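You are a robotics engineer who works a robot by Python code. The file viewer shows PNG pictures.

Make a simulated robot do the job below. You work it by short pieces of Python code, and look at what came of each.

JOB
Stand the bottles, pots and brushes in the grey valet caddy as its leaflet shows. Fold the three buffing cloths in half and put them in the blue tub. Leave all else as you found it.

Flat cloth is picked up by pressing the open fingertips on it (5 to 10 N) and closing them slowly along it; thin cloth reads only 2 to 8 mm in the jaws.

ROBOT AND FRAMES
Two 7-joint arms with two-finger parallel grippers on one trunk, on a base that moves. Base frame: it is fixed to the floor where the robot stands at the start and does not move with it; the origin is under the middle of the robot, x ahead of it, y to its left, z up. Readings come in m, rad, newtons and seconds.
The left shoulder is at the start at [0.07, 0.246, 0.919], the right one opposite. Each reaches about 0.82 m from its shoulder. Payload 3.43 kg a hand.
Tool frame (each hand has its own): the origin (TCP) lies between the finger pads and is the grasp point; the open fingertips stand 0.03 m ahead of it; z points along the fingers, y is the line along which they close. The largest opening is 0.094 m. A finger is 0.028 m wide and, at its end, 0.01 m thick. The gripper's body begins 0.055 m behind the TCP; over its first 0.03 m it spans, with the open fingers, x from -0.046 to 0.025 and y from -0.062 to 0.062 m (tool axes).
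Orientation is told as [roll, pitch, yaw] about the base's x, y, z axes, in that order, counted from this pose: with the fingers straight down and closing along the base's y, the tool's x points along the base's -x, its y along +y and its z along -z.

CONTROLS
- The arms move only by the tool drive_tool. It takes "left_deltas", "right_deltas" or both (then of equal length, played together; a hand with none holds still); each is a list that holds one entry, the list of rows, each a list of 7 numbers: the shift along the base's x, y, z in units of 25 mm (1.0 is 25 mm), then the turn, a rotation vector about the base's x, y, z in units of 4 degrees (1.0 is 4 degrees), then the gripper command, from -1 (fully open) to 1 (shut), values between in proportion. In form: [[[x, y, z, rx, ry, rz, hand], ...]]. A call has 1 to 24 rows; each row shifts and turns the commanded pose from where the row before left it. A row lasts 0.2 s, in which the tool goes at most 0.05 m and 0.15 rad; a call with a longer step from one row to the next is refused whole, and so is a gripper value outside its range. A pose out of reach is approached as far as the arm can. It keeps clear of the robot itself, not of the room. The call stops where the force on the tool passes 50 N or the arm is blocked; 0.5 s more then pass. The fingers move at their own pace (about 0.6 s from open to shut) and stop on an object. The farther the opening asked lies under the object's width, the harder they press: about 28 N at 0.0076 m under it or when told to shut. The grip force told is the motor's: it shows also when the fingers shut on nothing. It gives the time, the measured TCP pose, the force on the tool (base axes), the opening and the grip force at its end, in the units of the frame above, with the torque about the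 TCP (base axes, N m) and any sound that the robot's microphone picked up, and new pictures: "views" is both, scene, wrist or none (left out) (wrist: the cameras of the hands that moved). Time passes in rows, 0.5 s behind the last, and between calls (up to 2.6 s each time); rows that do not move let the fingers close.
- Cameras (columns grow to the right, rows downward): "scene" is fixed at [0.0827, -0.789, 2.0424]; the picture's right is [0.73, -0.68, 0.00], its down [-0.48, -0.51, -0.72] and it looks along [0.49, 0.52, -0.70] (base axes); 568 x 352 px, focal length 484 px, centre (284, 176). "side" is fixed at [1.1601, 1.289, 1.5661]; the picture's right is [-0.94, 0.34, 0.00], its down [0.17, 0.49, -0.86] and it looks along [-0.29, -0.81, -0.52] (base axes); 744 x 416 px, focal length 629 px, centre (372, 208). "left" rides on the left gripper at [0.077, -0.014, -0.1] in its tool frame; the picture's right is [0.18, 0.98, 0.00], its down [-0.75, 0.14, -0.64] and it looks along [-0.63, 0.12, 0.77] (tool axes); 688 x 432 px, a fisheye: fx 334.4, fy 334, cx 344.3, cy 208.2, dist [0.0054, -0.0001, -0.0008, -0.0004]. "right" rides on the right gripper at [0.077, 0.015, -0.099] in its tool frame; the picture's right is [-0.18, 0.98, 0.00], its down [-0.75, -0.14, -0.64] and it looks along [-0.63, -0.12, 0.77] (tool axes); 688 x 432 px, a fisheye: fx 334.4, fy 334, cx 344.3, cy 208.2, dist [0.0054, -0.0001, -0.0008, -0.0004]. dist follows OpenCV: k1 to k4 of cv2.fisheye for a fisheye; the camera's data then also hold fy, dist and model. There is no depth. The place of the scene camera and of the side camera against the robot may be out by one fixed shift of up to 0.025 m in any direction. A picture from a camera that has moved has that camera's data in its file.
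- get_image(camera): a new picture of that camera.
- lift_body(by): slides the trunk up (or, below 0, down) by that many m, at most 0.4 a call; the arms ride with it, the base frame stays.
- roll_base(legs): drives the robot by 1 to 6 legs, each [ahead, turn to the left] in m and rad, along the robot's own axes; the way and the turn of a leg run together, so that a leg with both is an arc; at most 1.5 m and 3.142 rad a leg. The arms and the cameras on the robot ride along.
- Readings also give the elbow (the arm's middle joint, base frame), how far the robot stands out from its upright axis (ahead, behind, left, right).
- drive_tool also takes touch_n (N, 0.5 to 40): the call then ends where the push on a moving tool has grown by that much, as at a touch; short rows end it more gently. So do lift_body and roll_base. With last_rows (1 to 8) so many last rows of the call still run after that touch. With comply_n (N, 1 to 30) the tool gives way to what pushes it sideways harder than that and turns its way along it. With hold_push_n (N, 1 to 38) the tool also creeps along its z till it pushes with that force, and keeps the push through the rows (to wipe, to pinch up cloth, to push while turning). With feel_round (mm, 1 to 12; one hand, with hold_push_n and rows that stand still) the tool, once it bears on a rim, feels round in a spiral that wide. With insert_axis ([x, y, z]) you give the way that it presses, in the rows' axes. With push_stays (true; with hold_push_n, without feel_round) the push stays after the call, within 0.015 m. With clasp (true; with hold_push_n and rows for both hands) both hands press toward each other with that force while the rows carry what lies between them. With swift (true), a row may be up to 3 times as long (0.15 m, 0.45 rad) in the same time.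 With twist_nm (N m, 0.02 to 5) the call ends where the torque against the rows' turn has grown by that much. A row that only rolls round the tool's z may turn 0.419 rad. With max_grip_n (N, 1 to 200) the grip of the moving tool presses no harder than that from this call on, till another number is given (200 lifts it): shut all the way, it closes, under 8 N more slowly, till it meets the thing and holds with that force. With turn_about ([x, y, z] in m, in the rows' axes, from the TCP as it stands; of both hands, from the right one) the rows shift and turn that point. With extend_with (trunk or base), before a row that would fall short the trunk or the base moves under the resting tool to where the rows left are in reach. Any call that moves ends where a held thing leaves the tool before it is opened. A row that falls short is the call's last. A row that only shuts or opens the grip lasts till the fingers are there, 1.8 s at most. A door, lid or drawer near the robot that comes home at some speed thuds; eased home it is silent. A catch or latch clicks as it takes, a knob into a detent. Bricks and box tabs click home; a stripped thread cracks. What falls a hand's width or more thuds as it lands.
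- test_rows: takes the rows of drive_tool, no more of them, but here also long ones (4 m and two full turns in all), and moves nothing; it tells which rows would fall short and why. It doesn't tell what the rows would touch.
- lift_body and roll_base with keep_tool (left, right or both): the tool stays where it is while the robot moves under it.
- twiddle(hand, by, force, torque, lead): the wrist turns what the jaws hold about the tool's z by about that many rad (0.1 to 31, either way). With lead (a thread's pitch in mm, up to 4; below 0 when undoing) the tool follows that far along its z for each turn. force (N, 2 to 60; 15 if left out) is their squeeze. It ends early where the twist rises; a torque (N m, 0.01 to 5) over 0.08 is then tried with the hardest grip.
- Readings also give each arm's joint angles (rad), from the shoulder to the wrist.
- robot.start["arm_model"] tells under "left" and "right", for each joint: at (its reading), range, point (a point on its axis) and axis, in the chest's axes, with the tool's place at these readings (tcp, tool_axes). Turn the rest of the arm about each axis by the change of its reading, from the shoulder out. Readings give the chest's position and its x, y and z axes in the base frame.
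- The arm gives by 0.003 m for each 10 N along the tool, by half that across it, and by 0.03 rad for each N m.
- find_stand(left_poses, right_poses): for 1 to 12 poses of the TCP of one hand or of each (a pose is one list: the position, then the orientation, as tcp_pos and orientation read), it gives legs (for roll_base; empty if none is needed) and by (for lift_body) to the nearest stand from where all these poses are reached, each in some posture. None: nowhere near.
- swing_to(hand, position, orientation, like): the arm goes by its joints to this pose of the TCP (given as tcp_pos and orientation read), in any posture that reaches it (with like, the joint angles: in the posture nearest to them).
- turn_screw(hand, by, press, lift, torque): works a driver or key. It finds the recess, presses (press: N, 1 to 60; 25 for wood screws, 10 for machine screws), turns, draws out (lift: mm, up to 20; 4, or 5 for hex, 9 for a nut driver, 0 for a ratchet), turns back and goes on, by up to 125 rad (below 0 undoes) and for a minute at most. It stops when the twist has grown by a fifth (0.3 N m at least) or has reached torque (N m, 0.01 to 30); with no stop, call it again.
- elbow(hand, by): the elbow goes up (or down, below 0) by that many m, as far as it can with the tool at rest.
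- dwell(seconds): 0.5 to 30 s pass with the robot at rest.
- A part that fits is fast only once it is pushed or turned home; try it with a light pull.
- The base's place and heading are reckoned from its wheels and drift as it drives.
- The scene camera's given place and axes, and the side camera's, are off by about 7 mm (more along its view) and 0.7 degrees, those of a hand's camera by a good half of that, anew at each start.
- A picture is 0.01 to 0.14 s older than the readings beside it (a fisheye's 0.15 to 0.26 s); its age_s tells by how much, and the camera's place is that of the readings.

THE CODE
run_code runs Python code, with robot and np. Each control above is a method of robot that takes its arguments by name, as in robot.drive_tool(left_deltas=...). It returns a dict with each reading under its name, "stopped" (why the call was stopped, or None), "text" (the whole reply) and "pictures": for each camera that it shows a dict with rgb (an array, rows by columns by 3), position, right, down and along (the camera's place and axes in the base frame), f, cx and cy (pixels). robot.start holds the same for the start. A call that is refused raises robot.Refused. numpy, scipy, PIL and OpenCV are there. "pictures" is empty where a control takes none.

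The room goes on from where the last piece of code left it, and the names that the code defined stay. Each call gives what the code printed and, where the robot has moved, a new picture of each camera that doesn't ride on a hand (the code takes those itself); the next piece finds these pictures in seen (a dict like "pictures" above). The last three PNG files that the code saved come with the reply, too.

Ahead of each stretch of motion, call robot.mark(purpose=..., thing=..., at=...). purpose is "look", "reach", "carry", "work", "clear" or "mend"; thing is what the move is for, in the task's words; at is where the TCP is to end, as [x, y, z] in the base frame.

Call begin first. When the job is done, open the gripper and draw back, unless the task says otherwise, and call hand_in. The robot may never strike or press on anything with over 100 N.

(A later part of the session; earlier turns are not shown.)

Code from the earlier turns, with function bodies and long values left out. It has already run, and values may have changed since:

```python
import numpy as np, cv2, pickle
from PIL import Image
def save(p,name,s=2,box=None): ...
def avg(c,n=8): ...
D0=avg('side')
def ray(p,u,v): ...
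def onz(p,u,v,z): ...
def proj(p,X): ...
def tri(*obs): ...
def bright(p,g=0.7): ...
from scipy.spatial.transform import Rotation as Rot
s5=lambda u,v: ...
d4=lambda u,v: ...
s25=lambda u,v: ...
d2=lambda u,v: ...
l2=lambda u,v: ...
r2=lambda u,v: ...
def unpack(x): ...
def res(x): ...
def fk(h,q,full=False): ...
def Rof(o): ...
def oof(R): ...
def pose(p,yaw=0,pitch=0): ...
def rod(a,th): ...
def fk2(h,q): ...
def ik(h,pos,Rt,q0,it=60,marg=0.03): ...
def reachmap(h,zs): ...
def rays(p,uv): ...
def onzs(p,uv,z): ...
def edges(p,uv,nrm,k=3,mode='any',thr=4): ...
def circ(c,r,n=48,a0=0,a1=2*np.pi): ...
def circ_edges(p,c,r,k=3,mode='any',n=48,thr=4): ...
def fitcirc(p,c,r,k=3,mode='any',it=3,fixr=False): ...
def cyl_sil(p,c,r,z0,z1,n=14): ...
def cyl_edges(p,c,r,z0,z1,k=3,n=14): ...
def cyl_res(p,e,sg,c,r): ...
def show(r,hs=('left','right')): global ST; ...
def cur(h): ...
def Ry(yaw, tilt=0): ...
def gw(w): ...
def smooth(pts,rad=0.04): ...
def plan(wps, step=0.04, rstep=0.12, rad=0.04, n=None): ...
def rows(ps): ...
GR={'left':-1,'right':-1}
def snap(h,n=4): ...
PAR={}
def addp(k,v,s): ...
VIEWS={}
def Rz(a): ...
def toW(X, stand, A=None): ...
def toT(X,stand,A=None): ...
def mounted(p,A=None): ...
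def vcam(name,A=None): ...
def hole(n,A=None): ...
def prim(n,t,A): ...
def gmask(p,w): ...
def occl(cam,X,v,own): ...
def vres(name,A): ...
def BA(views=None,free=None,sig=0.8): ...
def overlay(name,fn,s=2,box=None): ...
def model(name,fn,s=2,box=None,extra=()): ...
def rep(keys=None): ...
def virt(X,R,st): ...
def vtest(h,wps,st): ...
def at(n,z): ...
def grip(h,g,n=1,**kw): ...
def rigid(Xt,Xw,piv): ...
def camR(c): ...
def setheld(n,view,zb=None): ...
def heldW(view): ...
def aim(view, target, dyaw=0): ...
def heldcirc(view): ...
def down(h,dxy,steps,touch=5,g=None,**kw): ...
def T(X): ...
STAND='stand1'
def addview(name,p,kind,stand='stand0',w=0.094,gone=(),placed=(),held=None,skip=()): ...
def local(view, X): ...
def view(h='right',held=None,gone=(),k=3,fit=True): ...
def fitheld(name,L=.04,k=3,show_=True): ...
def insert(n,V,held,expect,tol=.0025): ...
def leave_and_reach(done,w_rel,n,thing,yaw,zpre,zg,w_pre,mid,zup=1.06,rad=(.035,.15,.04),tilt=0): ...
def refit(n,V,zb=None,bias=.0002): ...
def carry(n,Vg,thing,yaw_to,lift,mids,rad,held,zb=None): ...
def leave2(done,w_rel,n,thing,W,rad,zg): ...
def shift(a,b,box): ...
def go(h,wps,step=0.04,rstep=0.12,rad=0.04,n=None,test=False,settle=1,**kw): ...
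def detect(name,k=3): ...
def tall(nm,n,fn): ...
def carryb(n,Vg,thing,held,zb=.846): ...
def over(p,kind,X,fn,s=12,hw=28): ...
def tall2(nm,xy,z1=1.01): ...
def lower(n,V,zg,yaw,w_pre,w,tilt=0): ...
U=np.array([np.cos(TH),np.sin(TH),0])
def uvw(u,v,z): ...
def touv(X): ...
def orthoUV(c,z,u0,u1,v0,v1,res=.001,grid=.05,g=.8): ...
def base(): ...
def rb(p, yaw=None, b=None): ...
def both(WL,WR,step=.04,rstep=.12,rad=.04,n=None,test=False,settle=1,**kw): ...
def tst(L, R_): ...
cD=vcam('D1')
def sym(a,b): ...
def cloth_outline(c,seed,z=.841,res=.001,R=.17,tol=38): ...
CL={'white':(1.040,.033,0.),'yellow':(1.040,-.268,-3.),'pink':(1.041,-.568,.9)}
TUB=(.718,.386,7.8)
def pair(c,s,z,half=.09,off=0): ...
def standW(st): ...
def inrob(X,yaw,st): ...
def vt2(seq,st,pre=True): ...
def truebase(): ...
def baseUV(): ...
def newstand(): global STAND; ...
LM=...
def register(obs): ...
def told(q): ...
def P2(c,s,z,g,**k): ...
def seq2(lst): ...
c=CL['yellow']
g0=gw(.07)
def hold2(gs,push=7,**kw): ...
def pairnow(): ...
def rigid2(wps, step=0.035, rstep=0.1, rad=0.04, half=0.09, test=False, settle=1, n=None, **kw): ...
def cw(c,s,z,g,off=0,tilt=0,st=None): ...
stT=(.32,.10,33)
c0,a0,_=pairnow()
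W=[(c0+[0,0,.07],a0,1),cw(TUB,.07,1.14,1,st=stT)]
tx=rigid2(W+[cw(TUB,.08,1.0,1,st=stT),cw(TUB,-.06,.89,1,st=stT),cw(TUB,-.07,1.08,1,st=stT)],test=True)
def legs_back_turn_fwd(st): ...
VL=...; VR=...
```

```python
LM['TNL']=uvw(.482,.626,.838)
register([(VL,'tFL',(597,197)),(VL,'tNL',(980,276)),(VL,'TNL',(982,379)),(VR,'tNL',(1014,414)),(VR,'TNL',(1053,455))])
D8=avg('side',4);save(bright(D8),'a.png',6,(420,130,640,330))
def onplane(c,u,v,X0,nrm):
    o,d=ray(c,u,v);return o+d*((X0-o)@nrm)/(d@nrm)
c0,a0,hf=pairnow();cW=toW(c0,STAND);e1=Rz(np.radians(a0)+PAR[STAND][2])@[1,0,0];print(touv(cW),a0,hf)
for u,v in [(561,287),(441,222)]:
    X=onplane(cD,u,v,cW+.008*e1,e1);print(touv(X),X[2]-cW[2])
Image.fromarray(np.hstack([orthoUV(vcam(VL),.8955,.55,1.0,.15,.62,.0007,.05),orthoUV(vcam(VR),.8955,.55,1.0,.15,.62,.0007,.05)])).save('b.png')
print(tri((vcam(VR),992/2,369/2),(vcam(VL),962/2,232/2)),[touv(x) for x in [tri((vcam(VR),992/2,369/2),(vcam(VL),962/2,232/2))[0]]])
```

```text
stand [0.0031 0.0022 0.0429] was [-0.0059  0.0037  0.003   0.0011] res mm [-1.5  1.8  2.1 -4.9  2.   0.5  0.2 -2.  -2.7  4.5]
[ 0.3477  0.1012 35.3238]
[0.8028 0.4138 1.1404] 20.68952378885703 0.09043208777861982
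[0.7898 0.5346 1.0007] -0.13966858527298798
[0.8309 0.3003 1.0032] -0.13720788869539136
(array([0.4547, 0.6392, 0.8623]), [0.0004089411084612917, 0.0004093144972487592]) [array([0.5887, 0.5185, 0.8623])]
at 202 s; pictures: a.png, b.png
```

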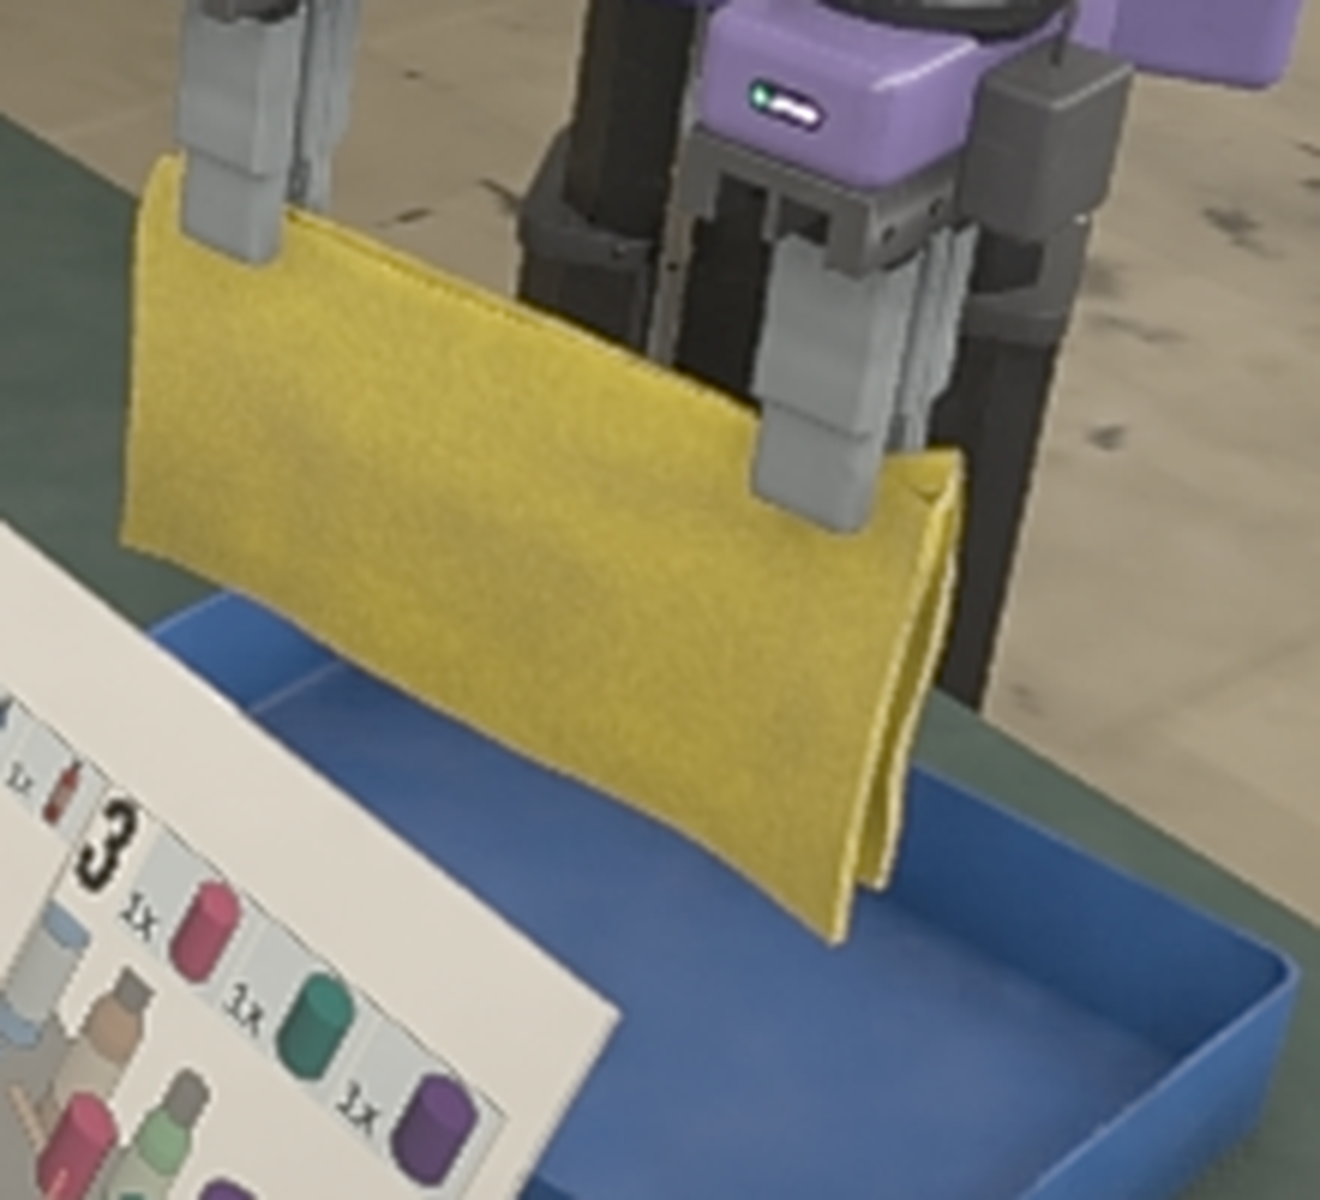

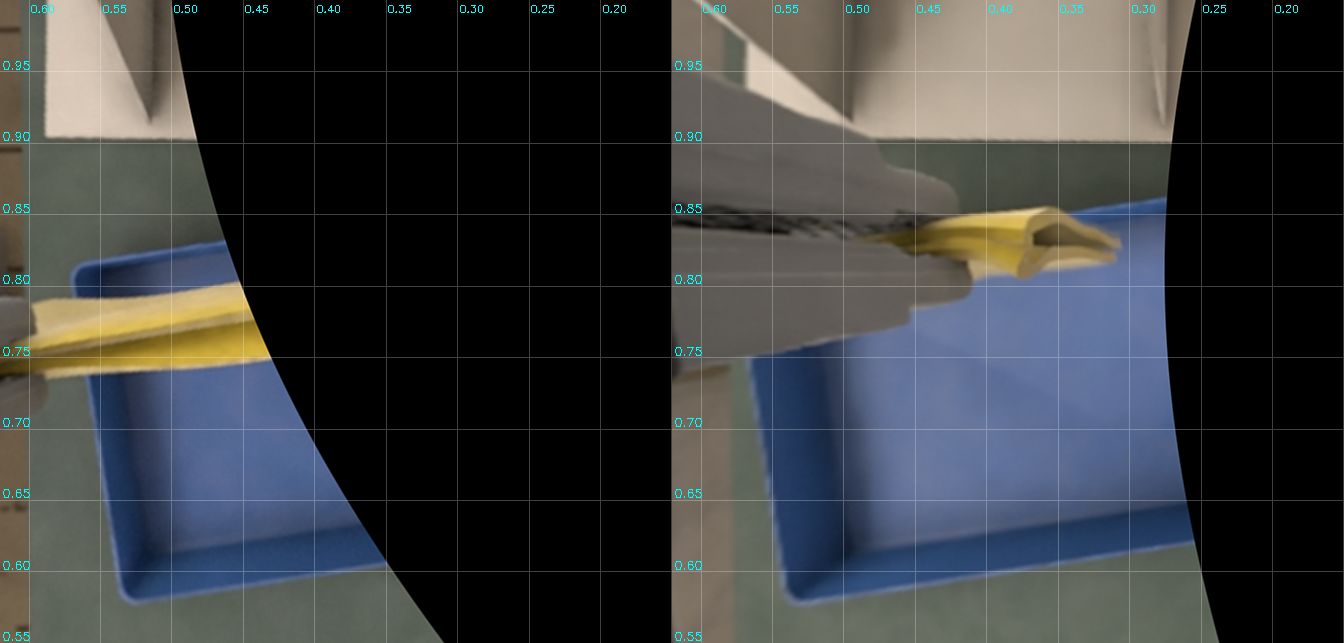

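```python
# hold the heading at the value the tub's long rims give, refit the shift only
obs=[(VL,'tFL',(597,197)),(VL,'tNL',(980,276)),(VL,'TNL',(982,379)),(VR,'tNL',(1014,414)),(VR,'TNL',(1053,455))]
PAR[STAND][2]=.029
dd=np.mean([LM[k]-toW(onz(mounted(VIEWS[vn]['p']),u/2,v/2,LM[k][2]),STAND) for vn,k,(u,v) in obs],0);PAR[STAND][:2]+=dd[:2];print(PAR[STAND],baseUV())
c0,a0,hf=pairnow();print(touv(toW(c0,STAND)))
im=cv2.resize(bright(D8),None,fx=2,fy=2)
for h in ('left','right'):
    p,R=cur(h);q=proj(cD,toW(p+R@[0,0,.03],STAND))[0];print(h,q,(q-[420,130])*6)
W=[cw(TUB,.083,1.05,1),cw(TUB,.083,.995,1),cw(TUB,.048,.968,1),cw(TUB,-.029,.890,1),cw(TUB,-.036,.889,1)]
tx=rigid2(W+[cw(TUB,-.06,.89,1),cw(TUB,-.06,1.05,1)],rad=[.02,.012,.02,.004,.004,.004],test=True);print(tx)
if tx=='every row is in reach':
    r=rigid2(W,step=.014,rad=[.03,.012,.02,.004],settle=2)
    save(bright(snap('left',2)),'a.png');save(bright(snap('right',2)),'b.png');save(bright(avg('side',4)),'c.png',6,(430,190,650,390))
```

```text
[-0.0049  0.0045  0.029   0.0011] [ 0.3404  0.1053 34.5274]
[0.7999 0.4114 1.1404]
left [557.3389 213.0262] [824.0335 498.1575]
right [461.4426 169.344 ] [248.6556 236.064 ]
every row is in reach
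stopped: None t 207.6 base [0.3123, 0.1757, 0.804] chest z 1.1904 []
  left [0.5619, 0.5989, 0.889] [  0.   -0.1 109.5] F [0.4, -0.2, -0.2] w 0.008 12.1 q [2.164, 0.133, 0.485, 1.751, -0.625, -0.771, 2.197] el [0.339, 0.595, 1.33]
  right [0.621, 0.4294, 0.888] [  0.1   0.1 109.3] F [0.1, 0.5, 0.1] w 0.0084 9.0 q [2.382, -0.272, 0.447, 1.946, -0.173, -0.49, -0.201] el [0.615, 0.267, 1.372]
at 208 s; pictures: scene, side, a.png, b.png, c.png
```

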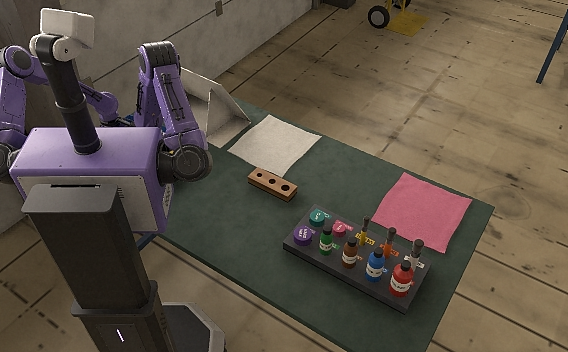

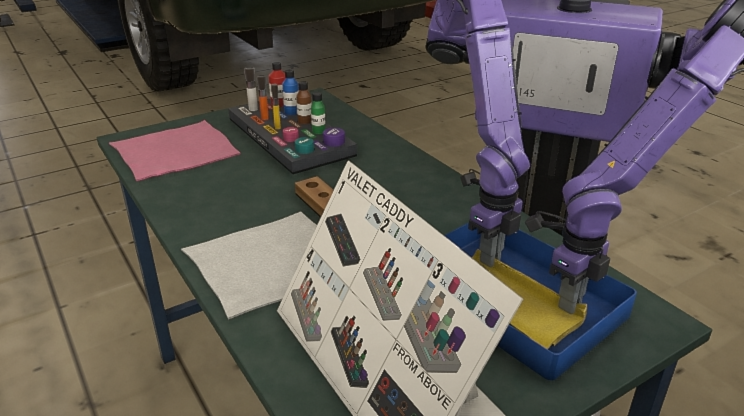

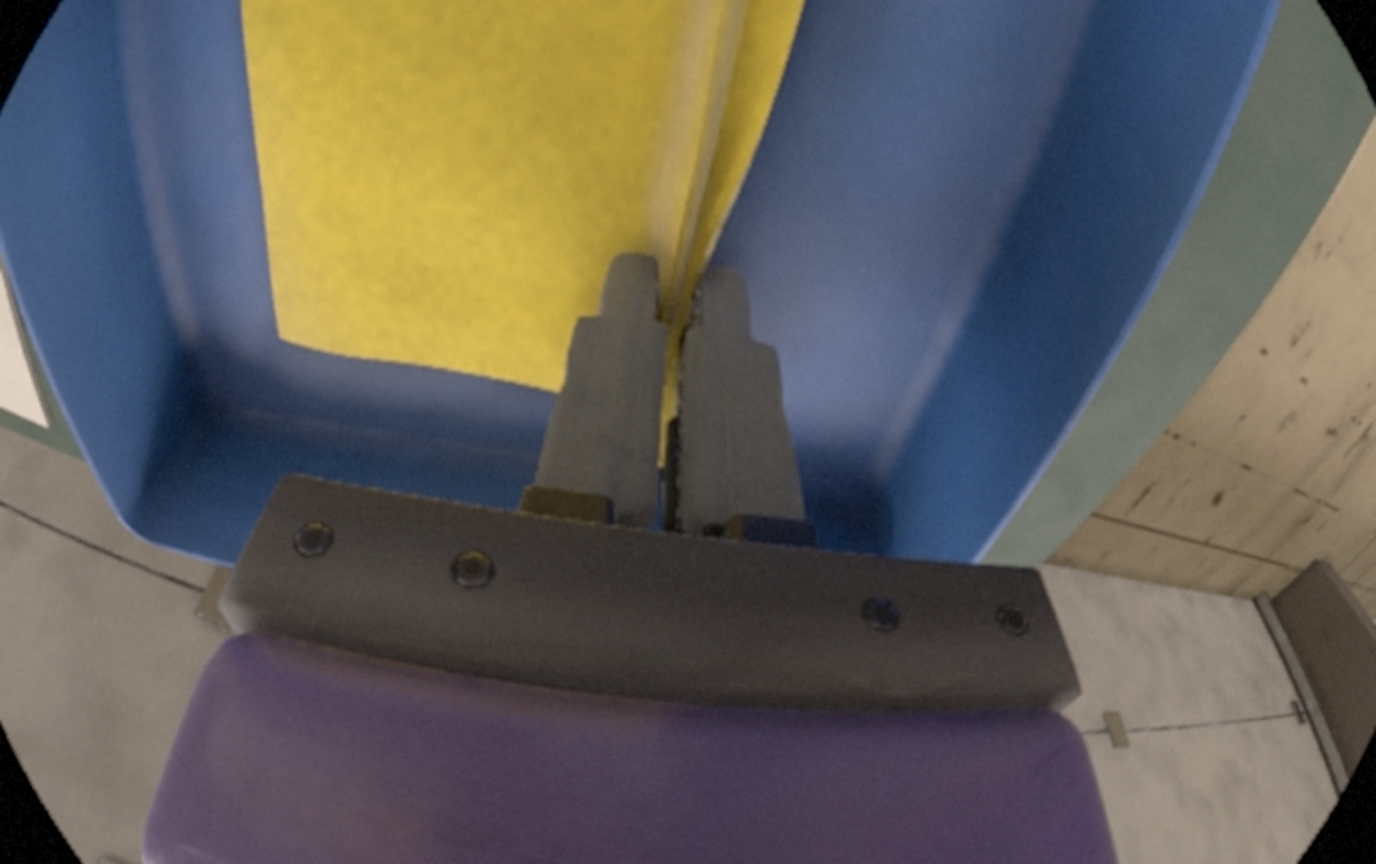

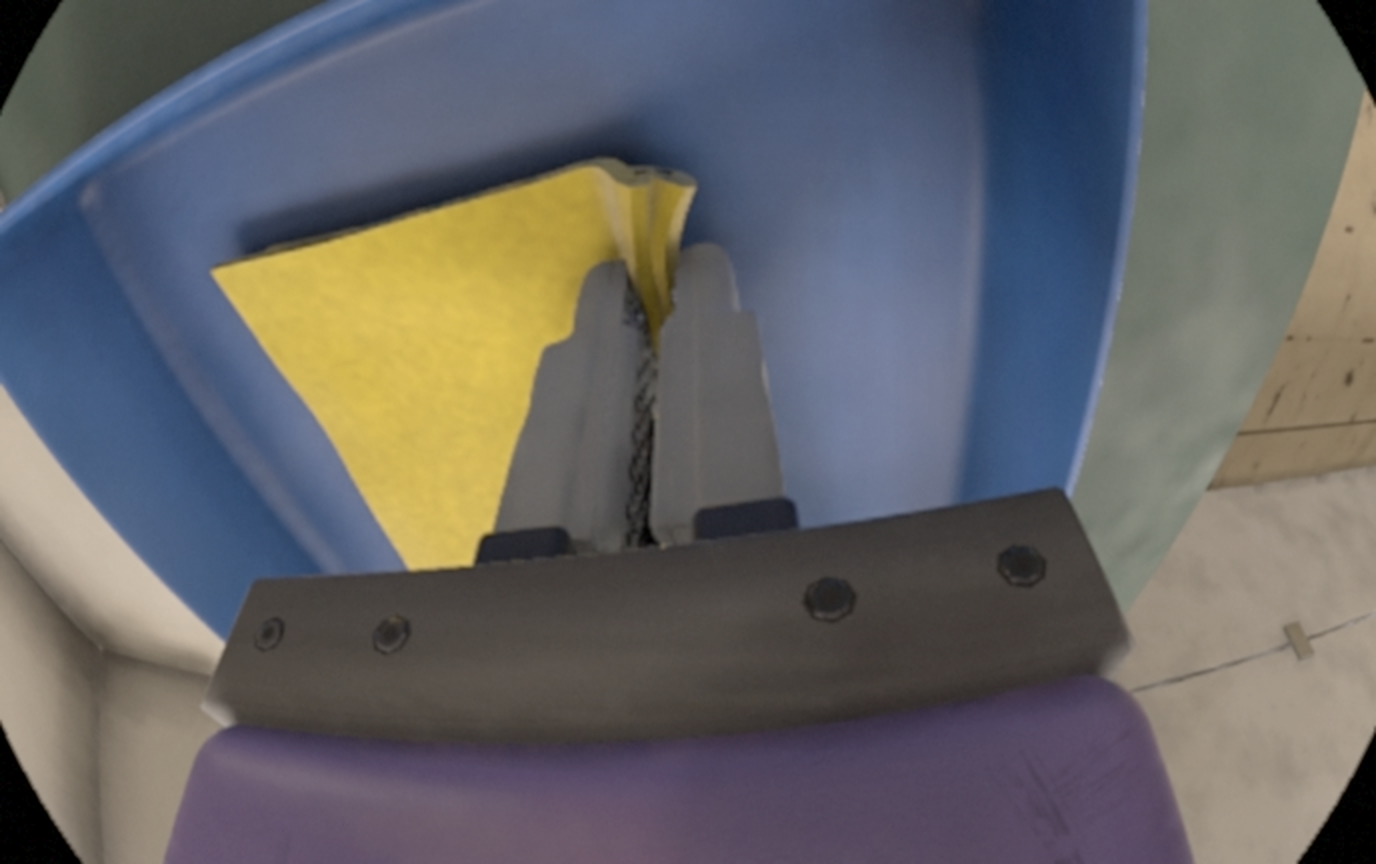

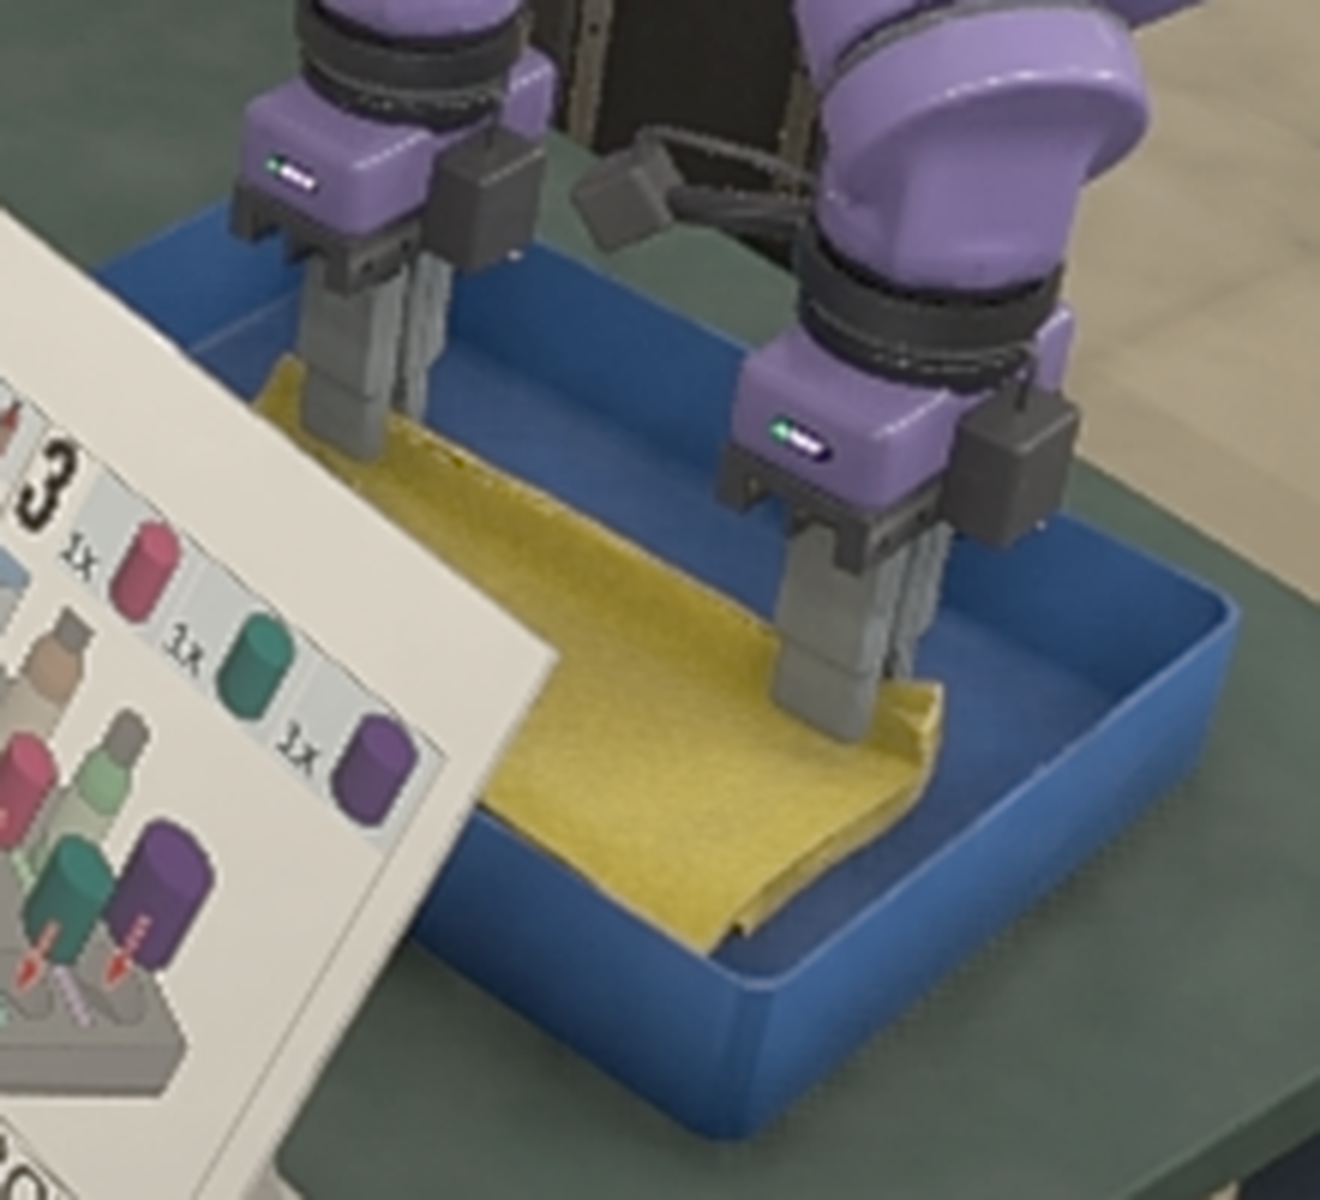

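```python
robot.mark(purpose='clear',thing='yellow buffing cloth',at=list(T(pair(TUB,-.06,1.05)[1][0])))
r=rigid2([cw(TUB,-.052,.891,gw(.04))],n=3,settle=1)
save(bright(snap('left',2)),'a.png');save(bright(snap('right',2)),'b.png');save(bright(avg('side',4)),'c.png',6,(430,190,650,390))
```

```text
stopped: None t 208.7 base [0.3123, 0.1757, 0.804] chest z 1.1903 []
  left [0.5473, 0.5939, 0.8894] [  0.   -0.1 109.4] F [-0.2, 0.2, -0.1] w 0.0399 0.1 q [2.199, 0.141, 0.464, 1.819, -0.649, -0.731, 2.206] el [0.333, 0.594, 1.338]
  right [0.6075, 0.4237, 0.89] [ -0.3  -0.1 109.3] F [1.1, 0.3, 0.5] w 0.0403 0.0 q [2.402, -0.271, 0.485, 1.986, -0.255, -0.469, -0.105] el [0.612, 0.264, 1.376]
at 209 s; pictures: scene, side, a.png, b.png, c.png
```

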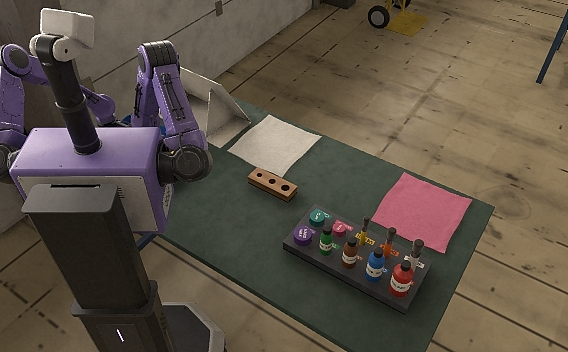

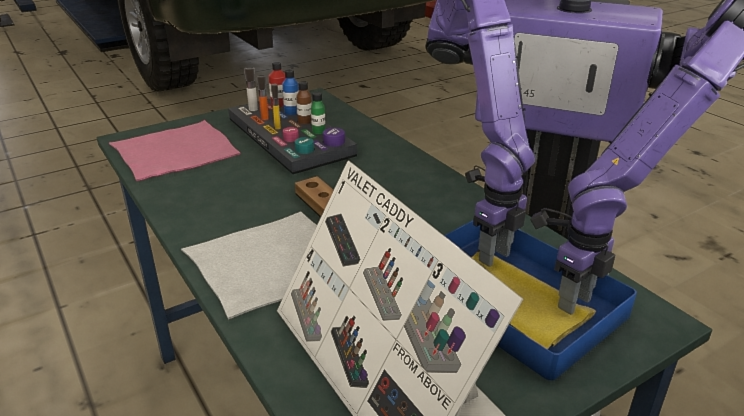

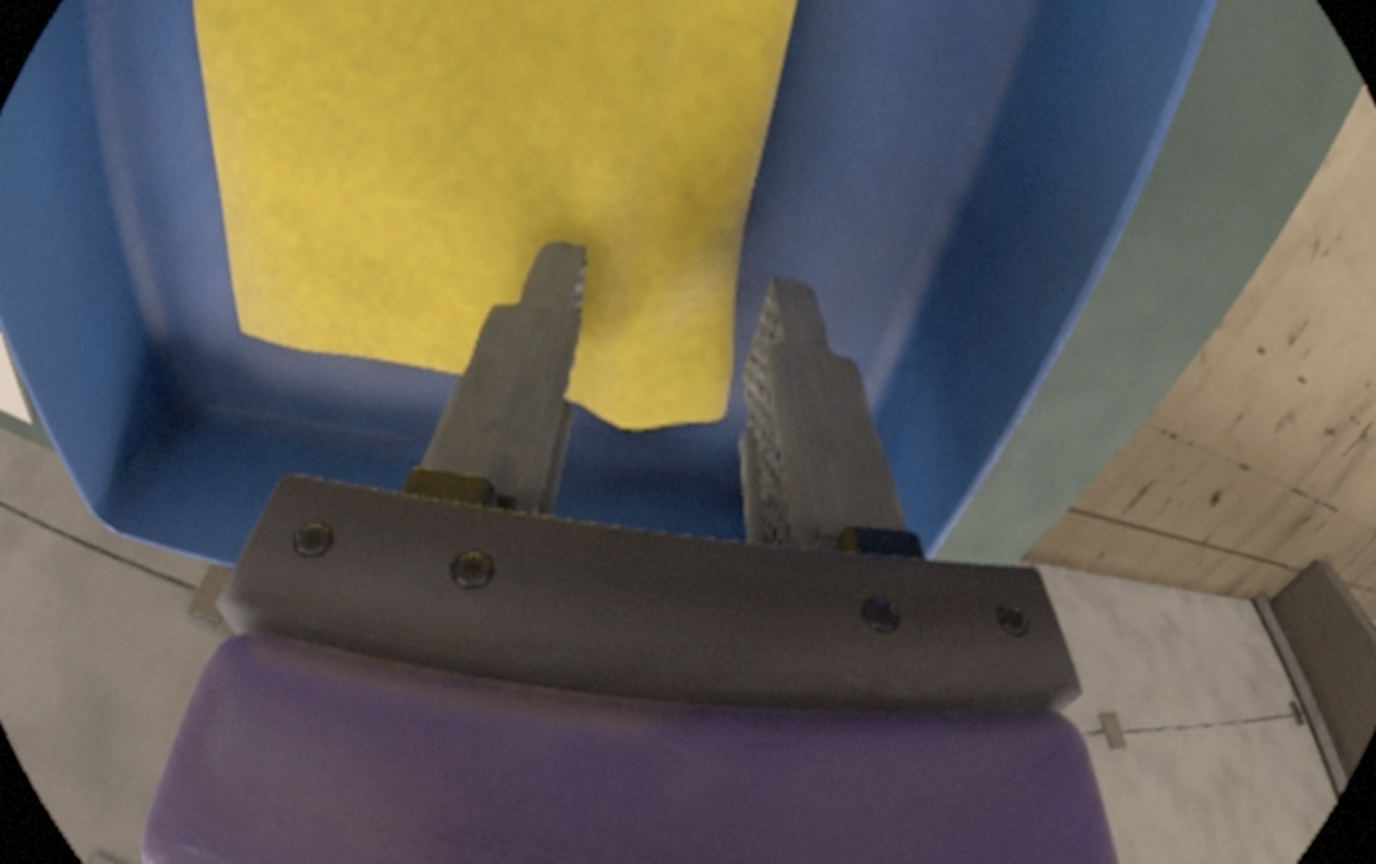

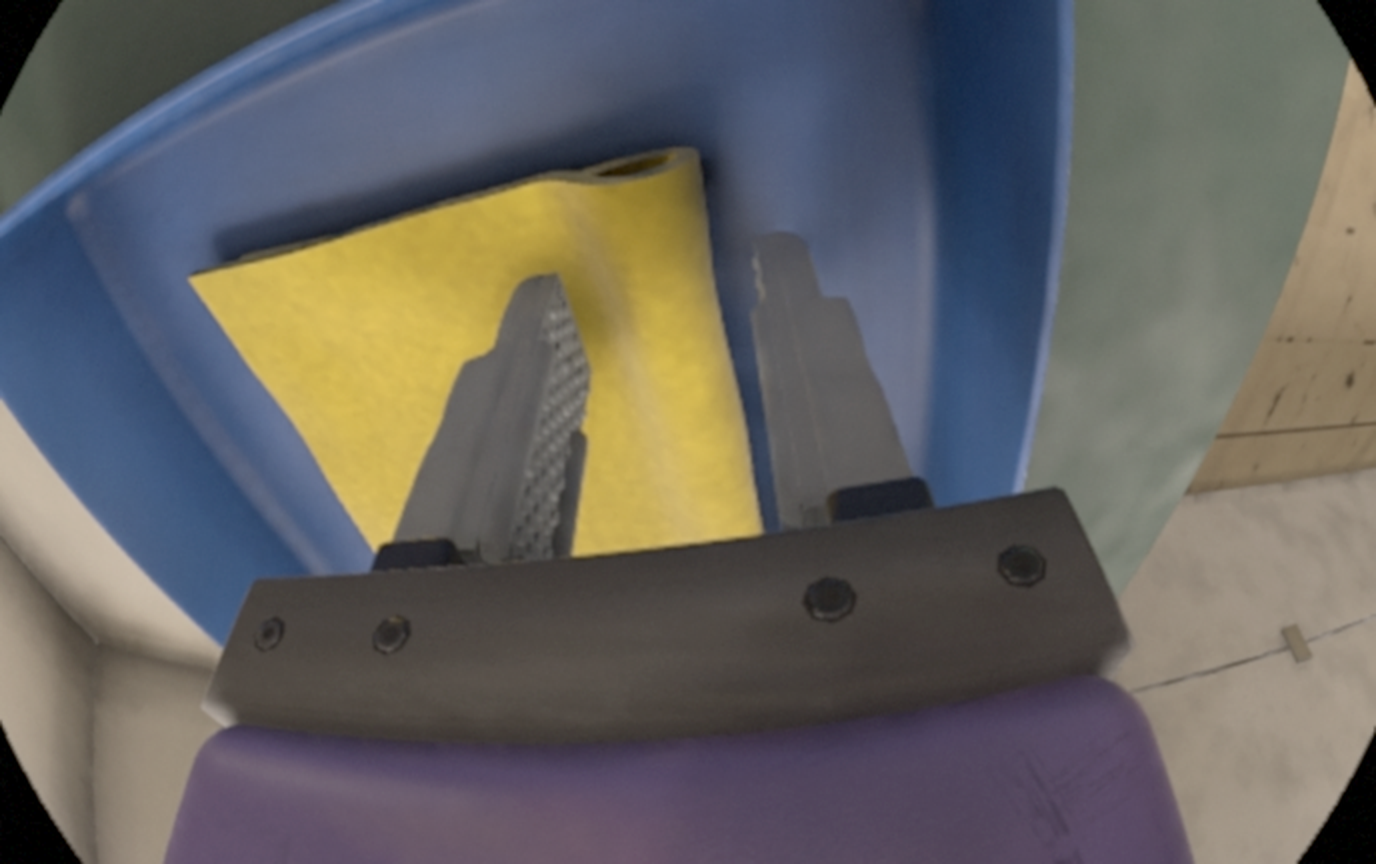

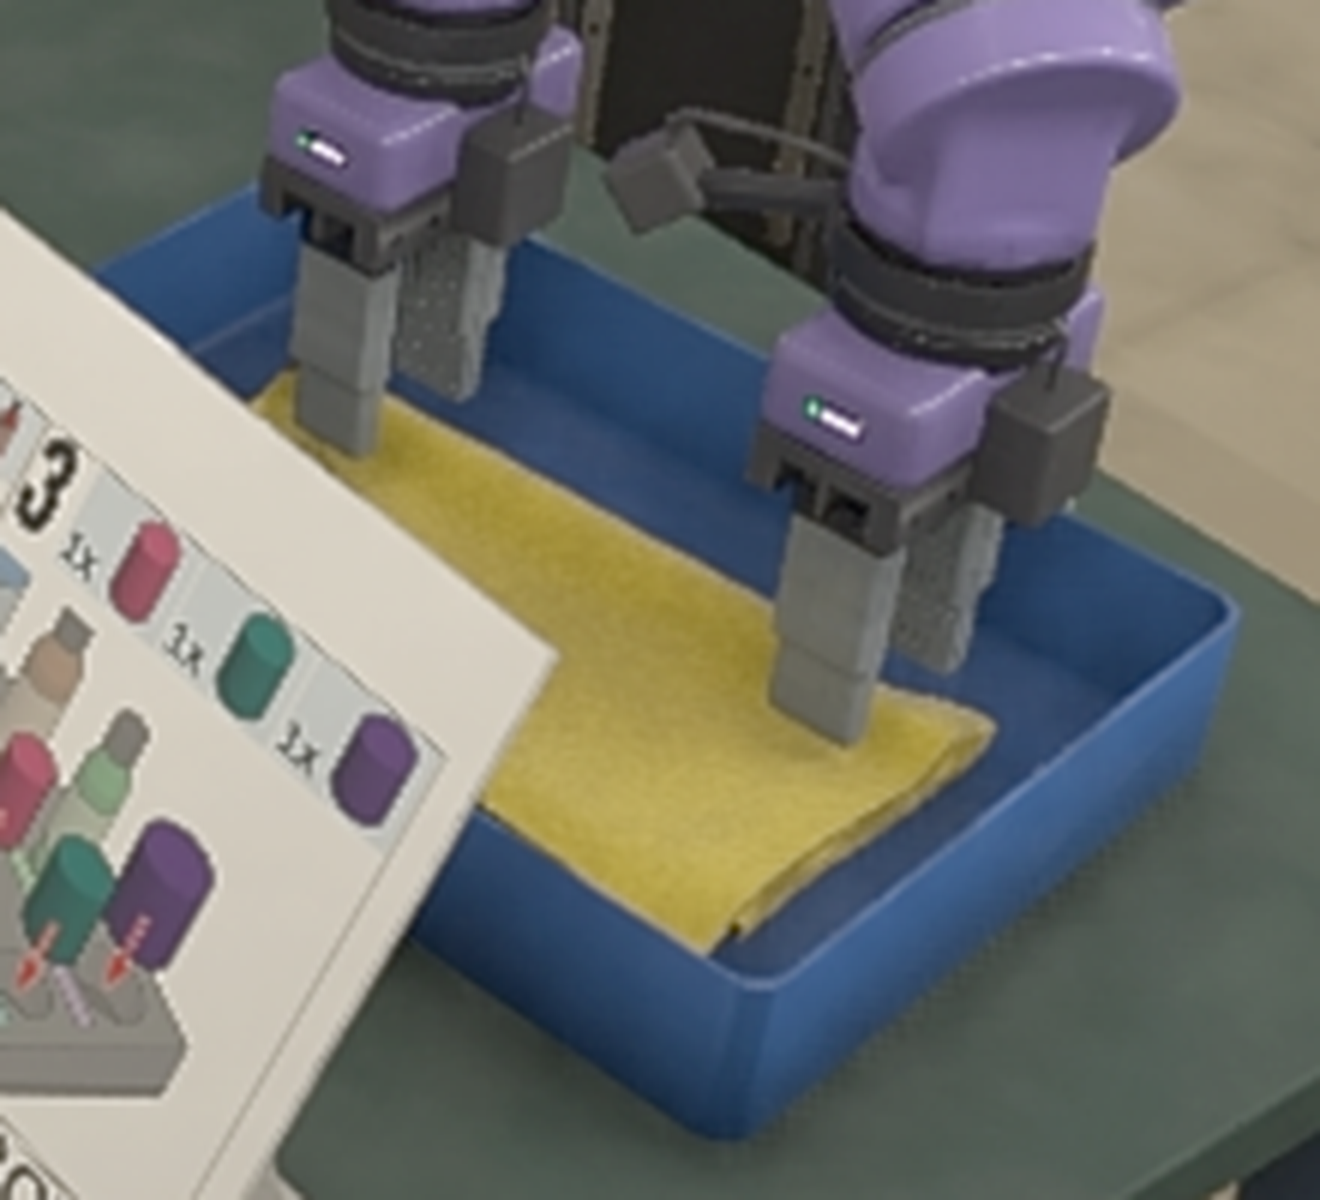

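```python
for u,v in [(540,45),(600,52),(560,66),(440,20)]: print('beam',touv(onz(cD,u,v,.05)))
print('wheel',touv(onz(cD,165,88,0)),touv(onz(cD,375,48,0)))
stP=(.465,-.38,-10);print(legs_back_turn_fwd(stP))
CP=(CL['pink'][0]+.005,)+CL['pink'][1:]
c0,a0,_=pairnow()
W=[(c0+[0,0,.11],a0,gw(.04)),cw(CP,-.03,1.085,gw(.07),st=stP)]
tx=rigid2(W+[cw(CP,0,1.0,0,st=stP),cw(CP,0,.868,0,st=stP),cw(CP,0,1.12,0,st=stP),cw(TUB,.07,1.17,0,st=stT)],test=True);print(tx)
if tx=='every row is in reach':
    r=rigid2(W,step=.035,rad=.05,settle=1)
    D9=avg('side',6);save(bright(D9),'a.png',6,(430,190,650,390))
```

```text
beam [-2.4994 -2.5301  0.05  ]
beam [-2.7651 -2.1398  0.05  ]
beam [-2.2386 -2.0723  0.05  ]
beam [-2.2882 -3.582   0.05  ]
wheel [ 0.3538 -3.3404 -0.    ] [-1.4041 -3.3252  0.    ]
[[-0.6506271134591161, 0], [0, -0.7771494639361816], [0.6708267768889525, 0]]
every row is in reach
stopped: None t 211.7 base [0.3123, 0.1757, 0.804] chest z 1.1903 []
  left [0.7014, 0.5761, 1.0852] [  0.1   0.  146.9] F [0.5, -0.1, -1.2] w 0.0711 0.1 q [2.306, -0.162, 0.588, 1.136, 0.073, -1.457, 2.822] el [0.383, 0.514, 1.362]
  right [0.8517, 0.4781, 1.0854] [  0.3  -0.1 146.9] F [-0.6, -0.7, -0.3] w 0.0703 0.1 q [2.307, 0.258, 0.55, 1.276, -0.173, -1.47, -0.888] el [0.735, 0.176, 1.363]
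at 212 s; pictures: scene, side, a.png
```

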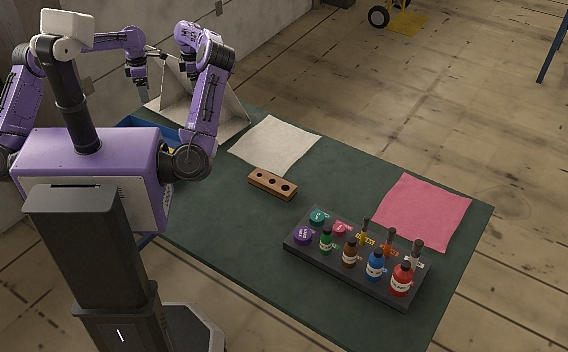

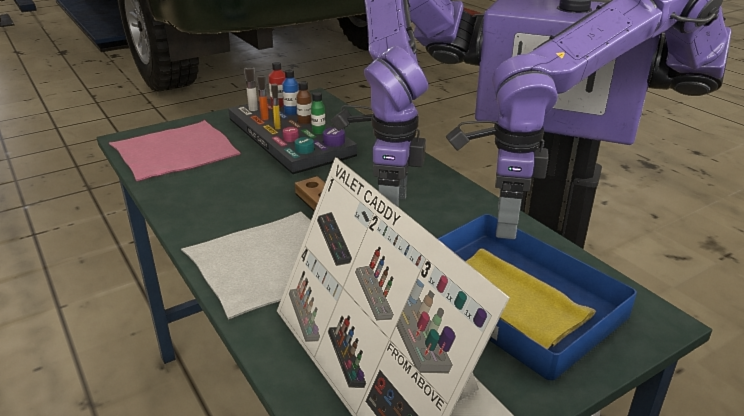

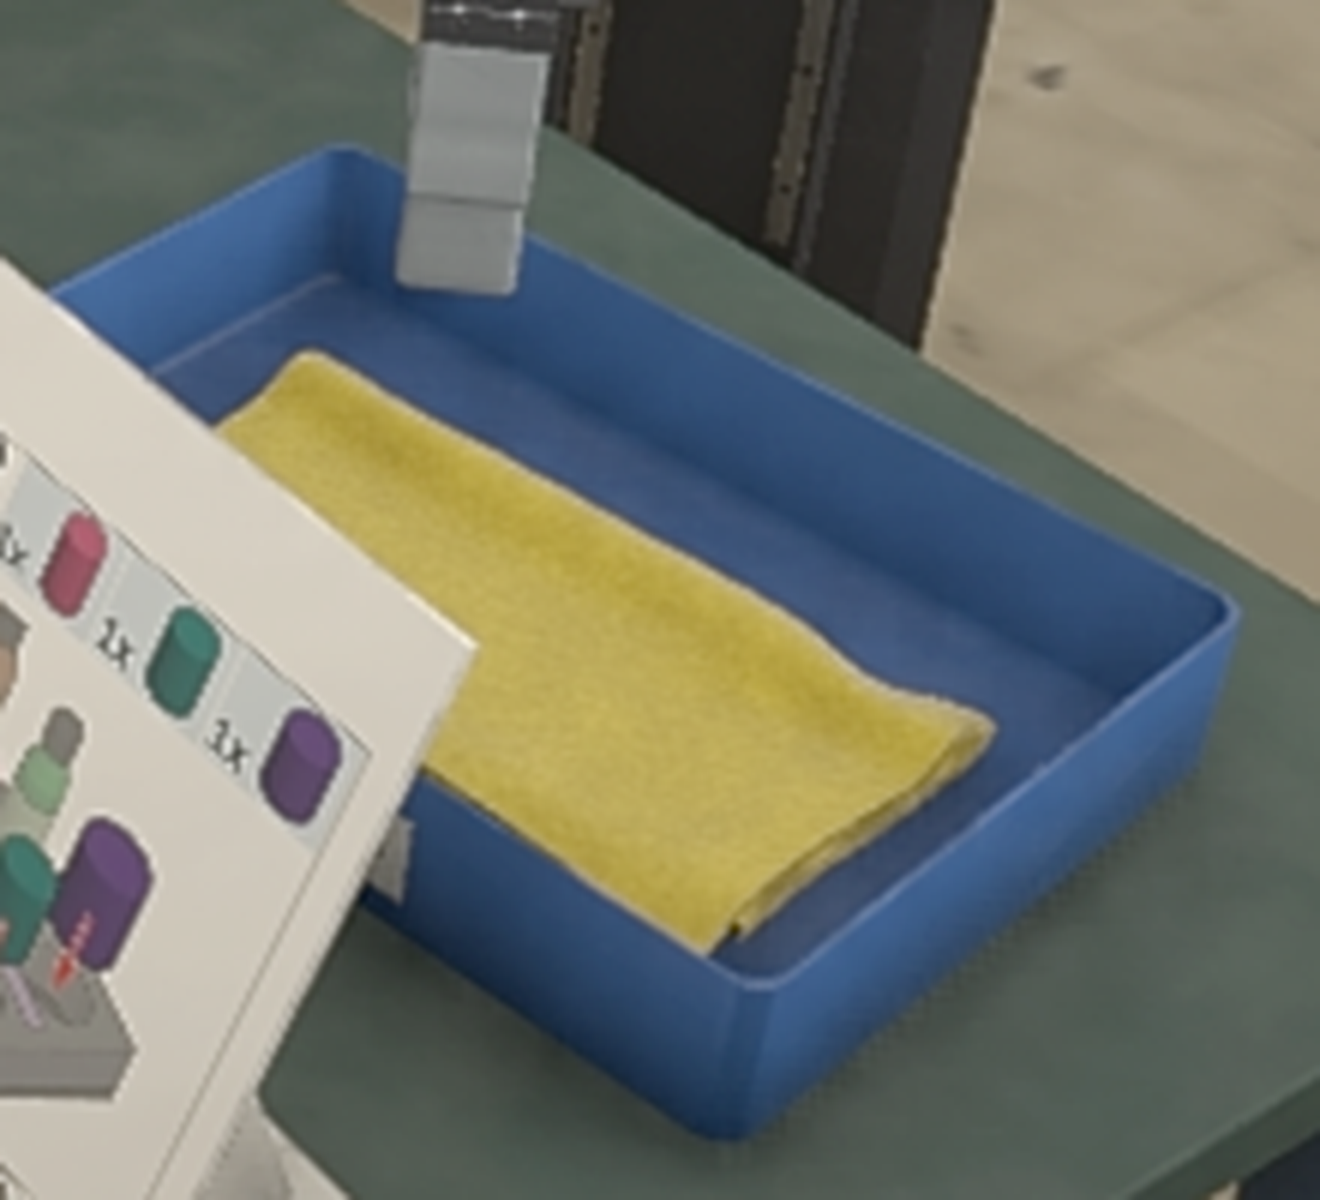

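```python
save(bright(snap('right',2)),'b.png')
c0,a0,_=pairnow();Ut=Rz(-PAR[STAND][2])@U
robot.mark(purpose='mend',thing='leaflet',at=list(cur('right')[0]-.06*Ut))
r=rigid2([(c0-.045*Ut,a0,gw(.07))],step=.005,settle=2)
D10=avg('side',6);S10=avg('scene',6)
print('top',shift(D0,D10,(345,165,420,230)),'bottom',shift(D0,D10,(280,290,340,360)),'left',shift(D0,D10,(420,300,500,380)))
save(bright(snap('right',2)),'c.png');Image.fromarray(np.hstack([cv2.resize(x['rgb'][140:416,260:540],None,fx=2.5,fy=2.5) for x in (D0,D10)])).save('a.png')
```

```text
stopped: None t 214.4 base [0.3123, 0.1757, 0.804] chest z 1.1906 []
  left [0.6572, 0.5682, 1.0853] [  0.1   0.  146.8] F [0.6, 0.4, -1.0] w 0.0711 0.1 q [2.461, -0.096, 0.559, 1.41, 0.065, -1.314, 2.766] el [0.35, 0.509, 1.398]
  right [0.8081, 0.4697, 1.0851] [ -0.3   0.  146.9] F [0.9, 0.2, 0.4] w 0.0705 0.0 q [2.409, 0.257, 0.552, 1.468, -0.204, -1.372, -0.824] el [0.722, 0.163, 1.385]
top (0.896, array([-0.4153,  0.251 ], dtype=float32)) bottom (0.998, array([-0.2121,  0.0695], dtype=float32)) left (0.998, array([-0.2014,  0.0671], dtype=float32))
at 214 s; pictures: scene, side, b.png, c.png, a.png
```

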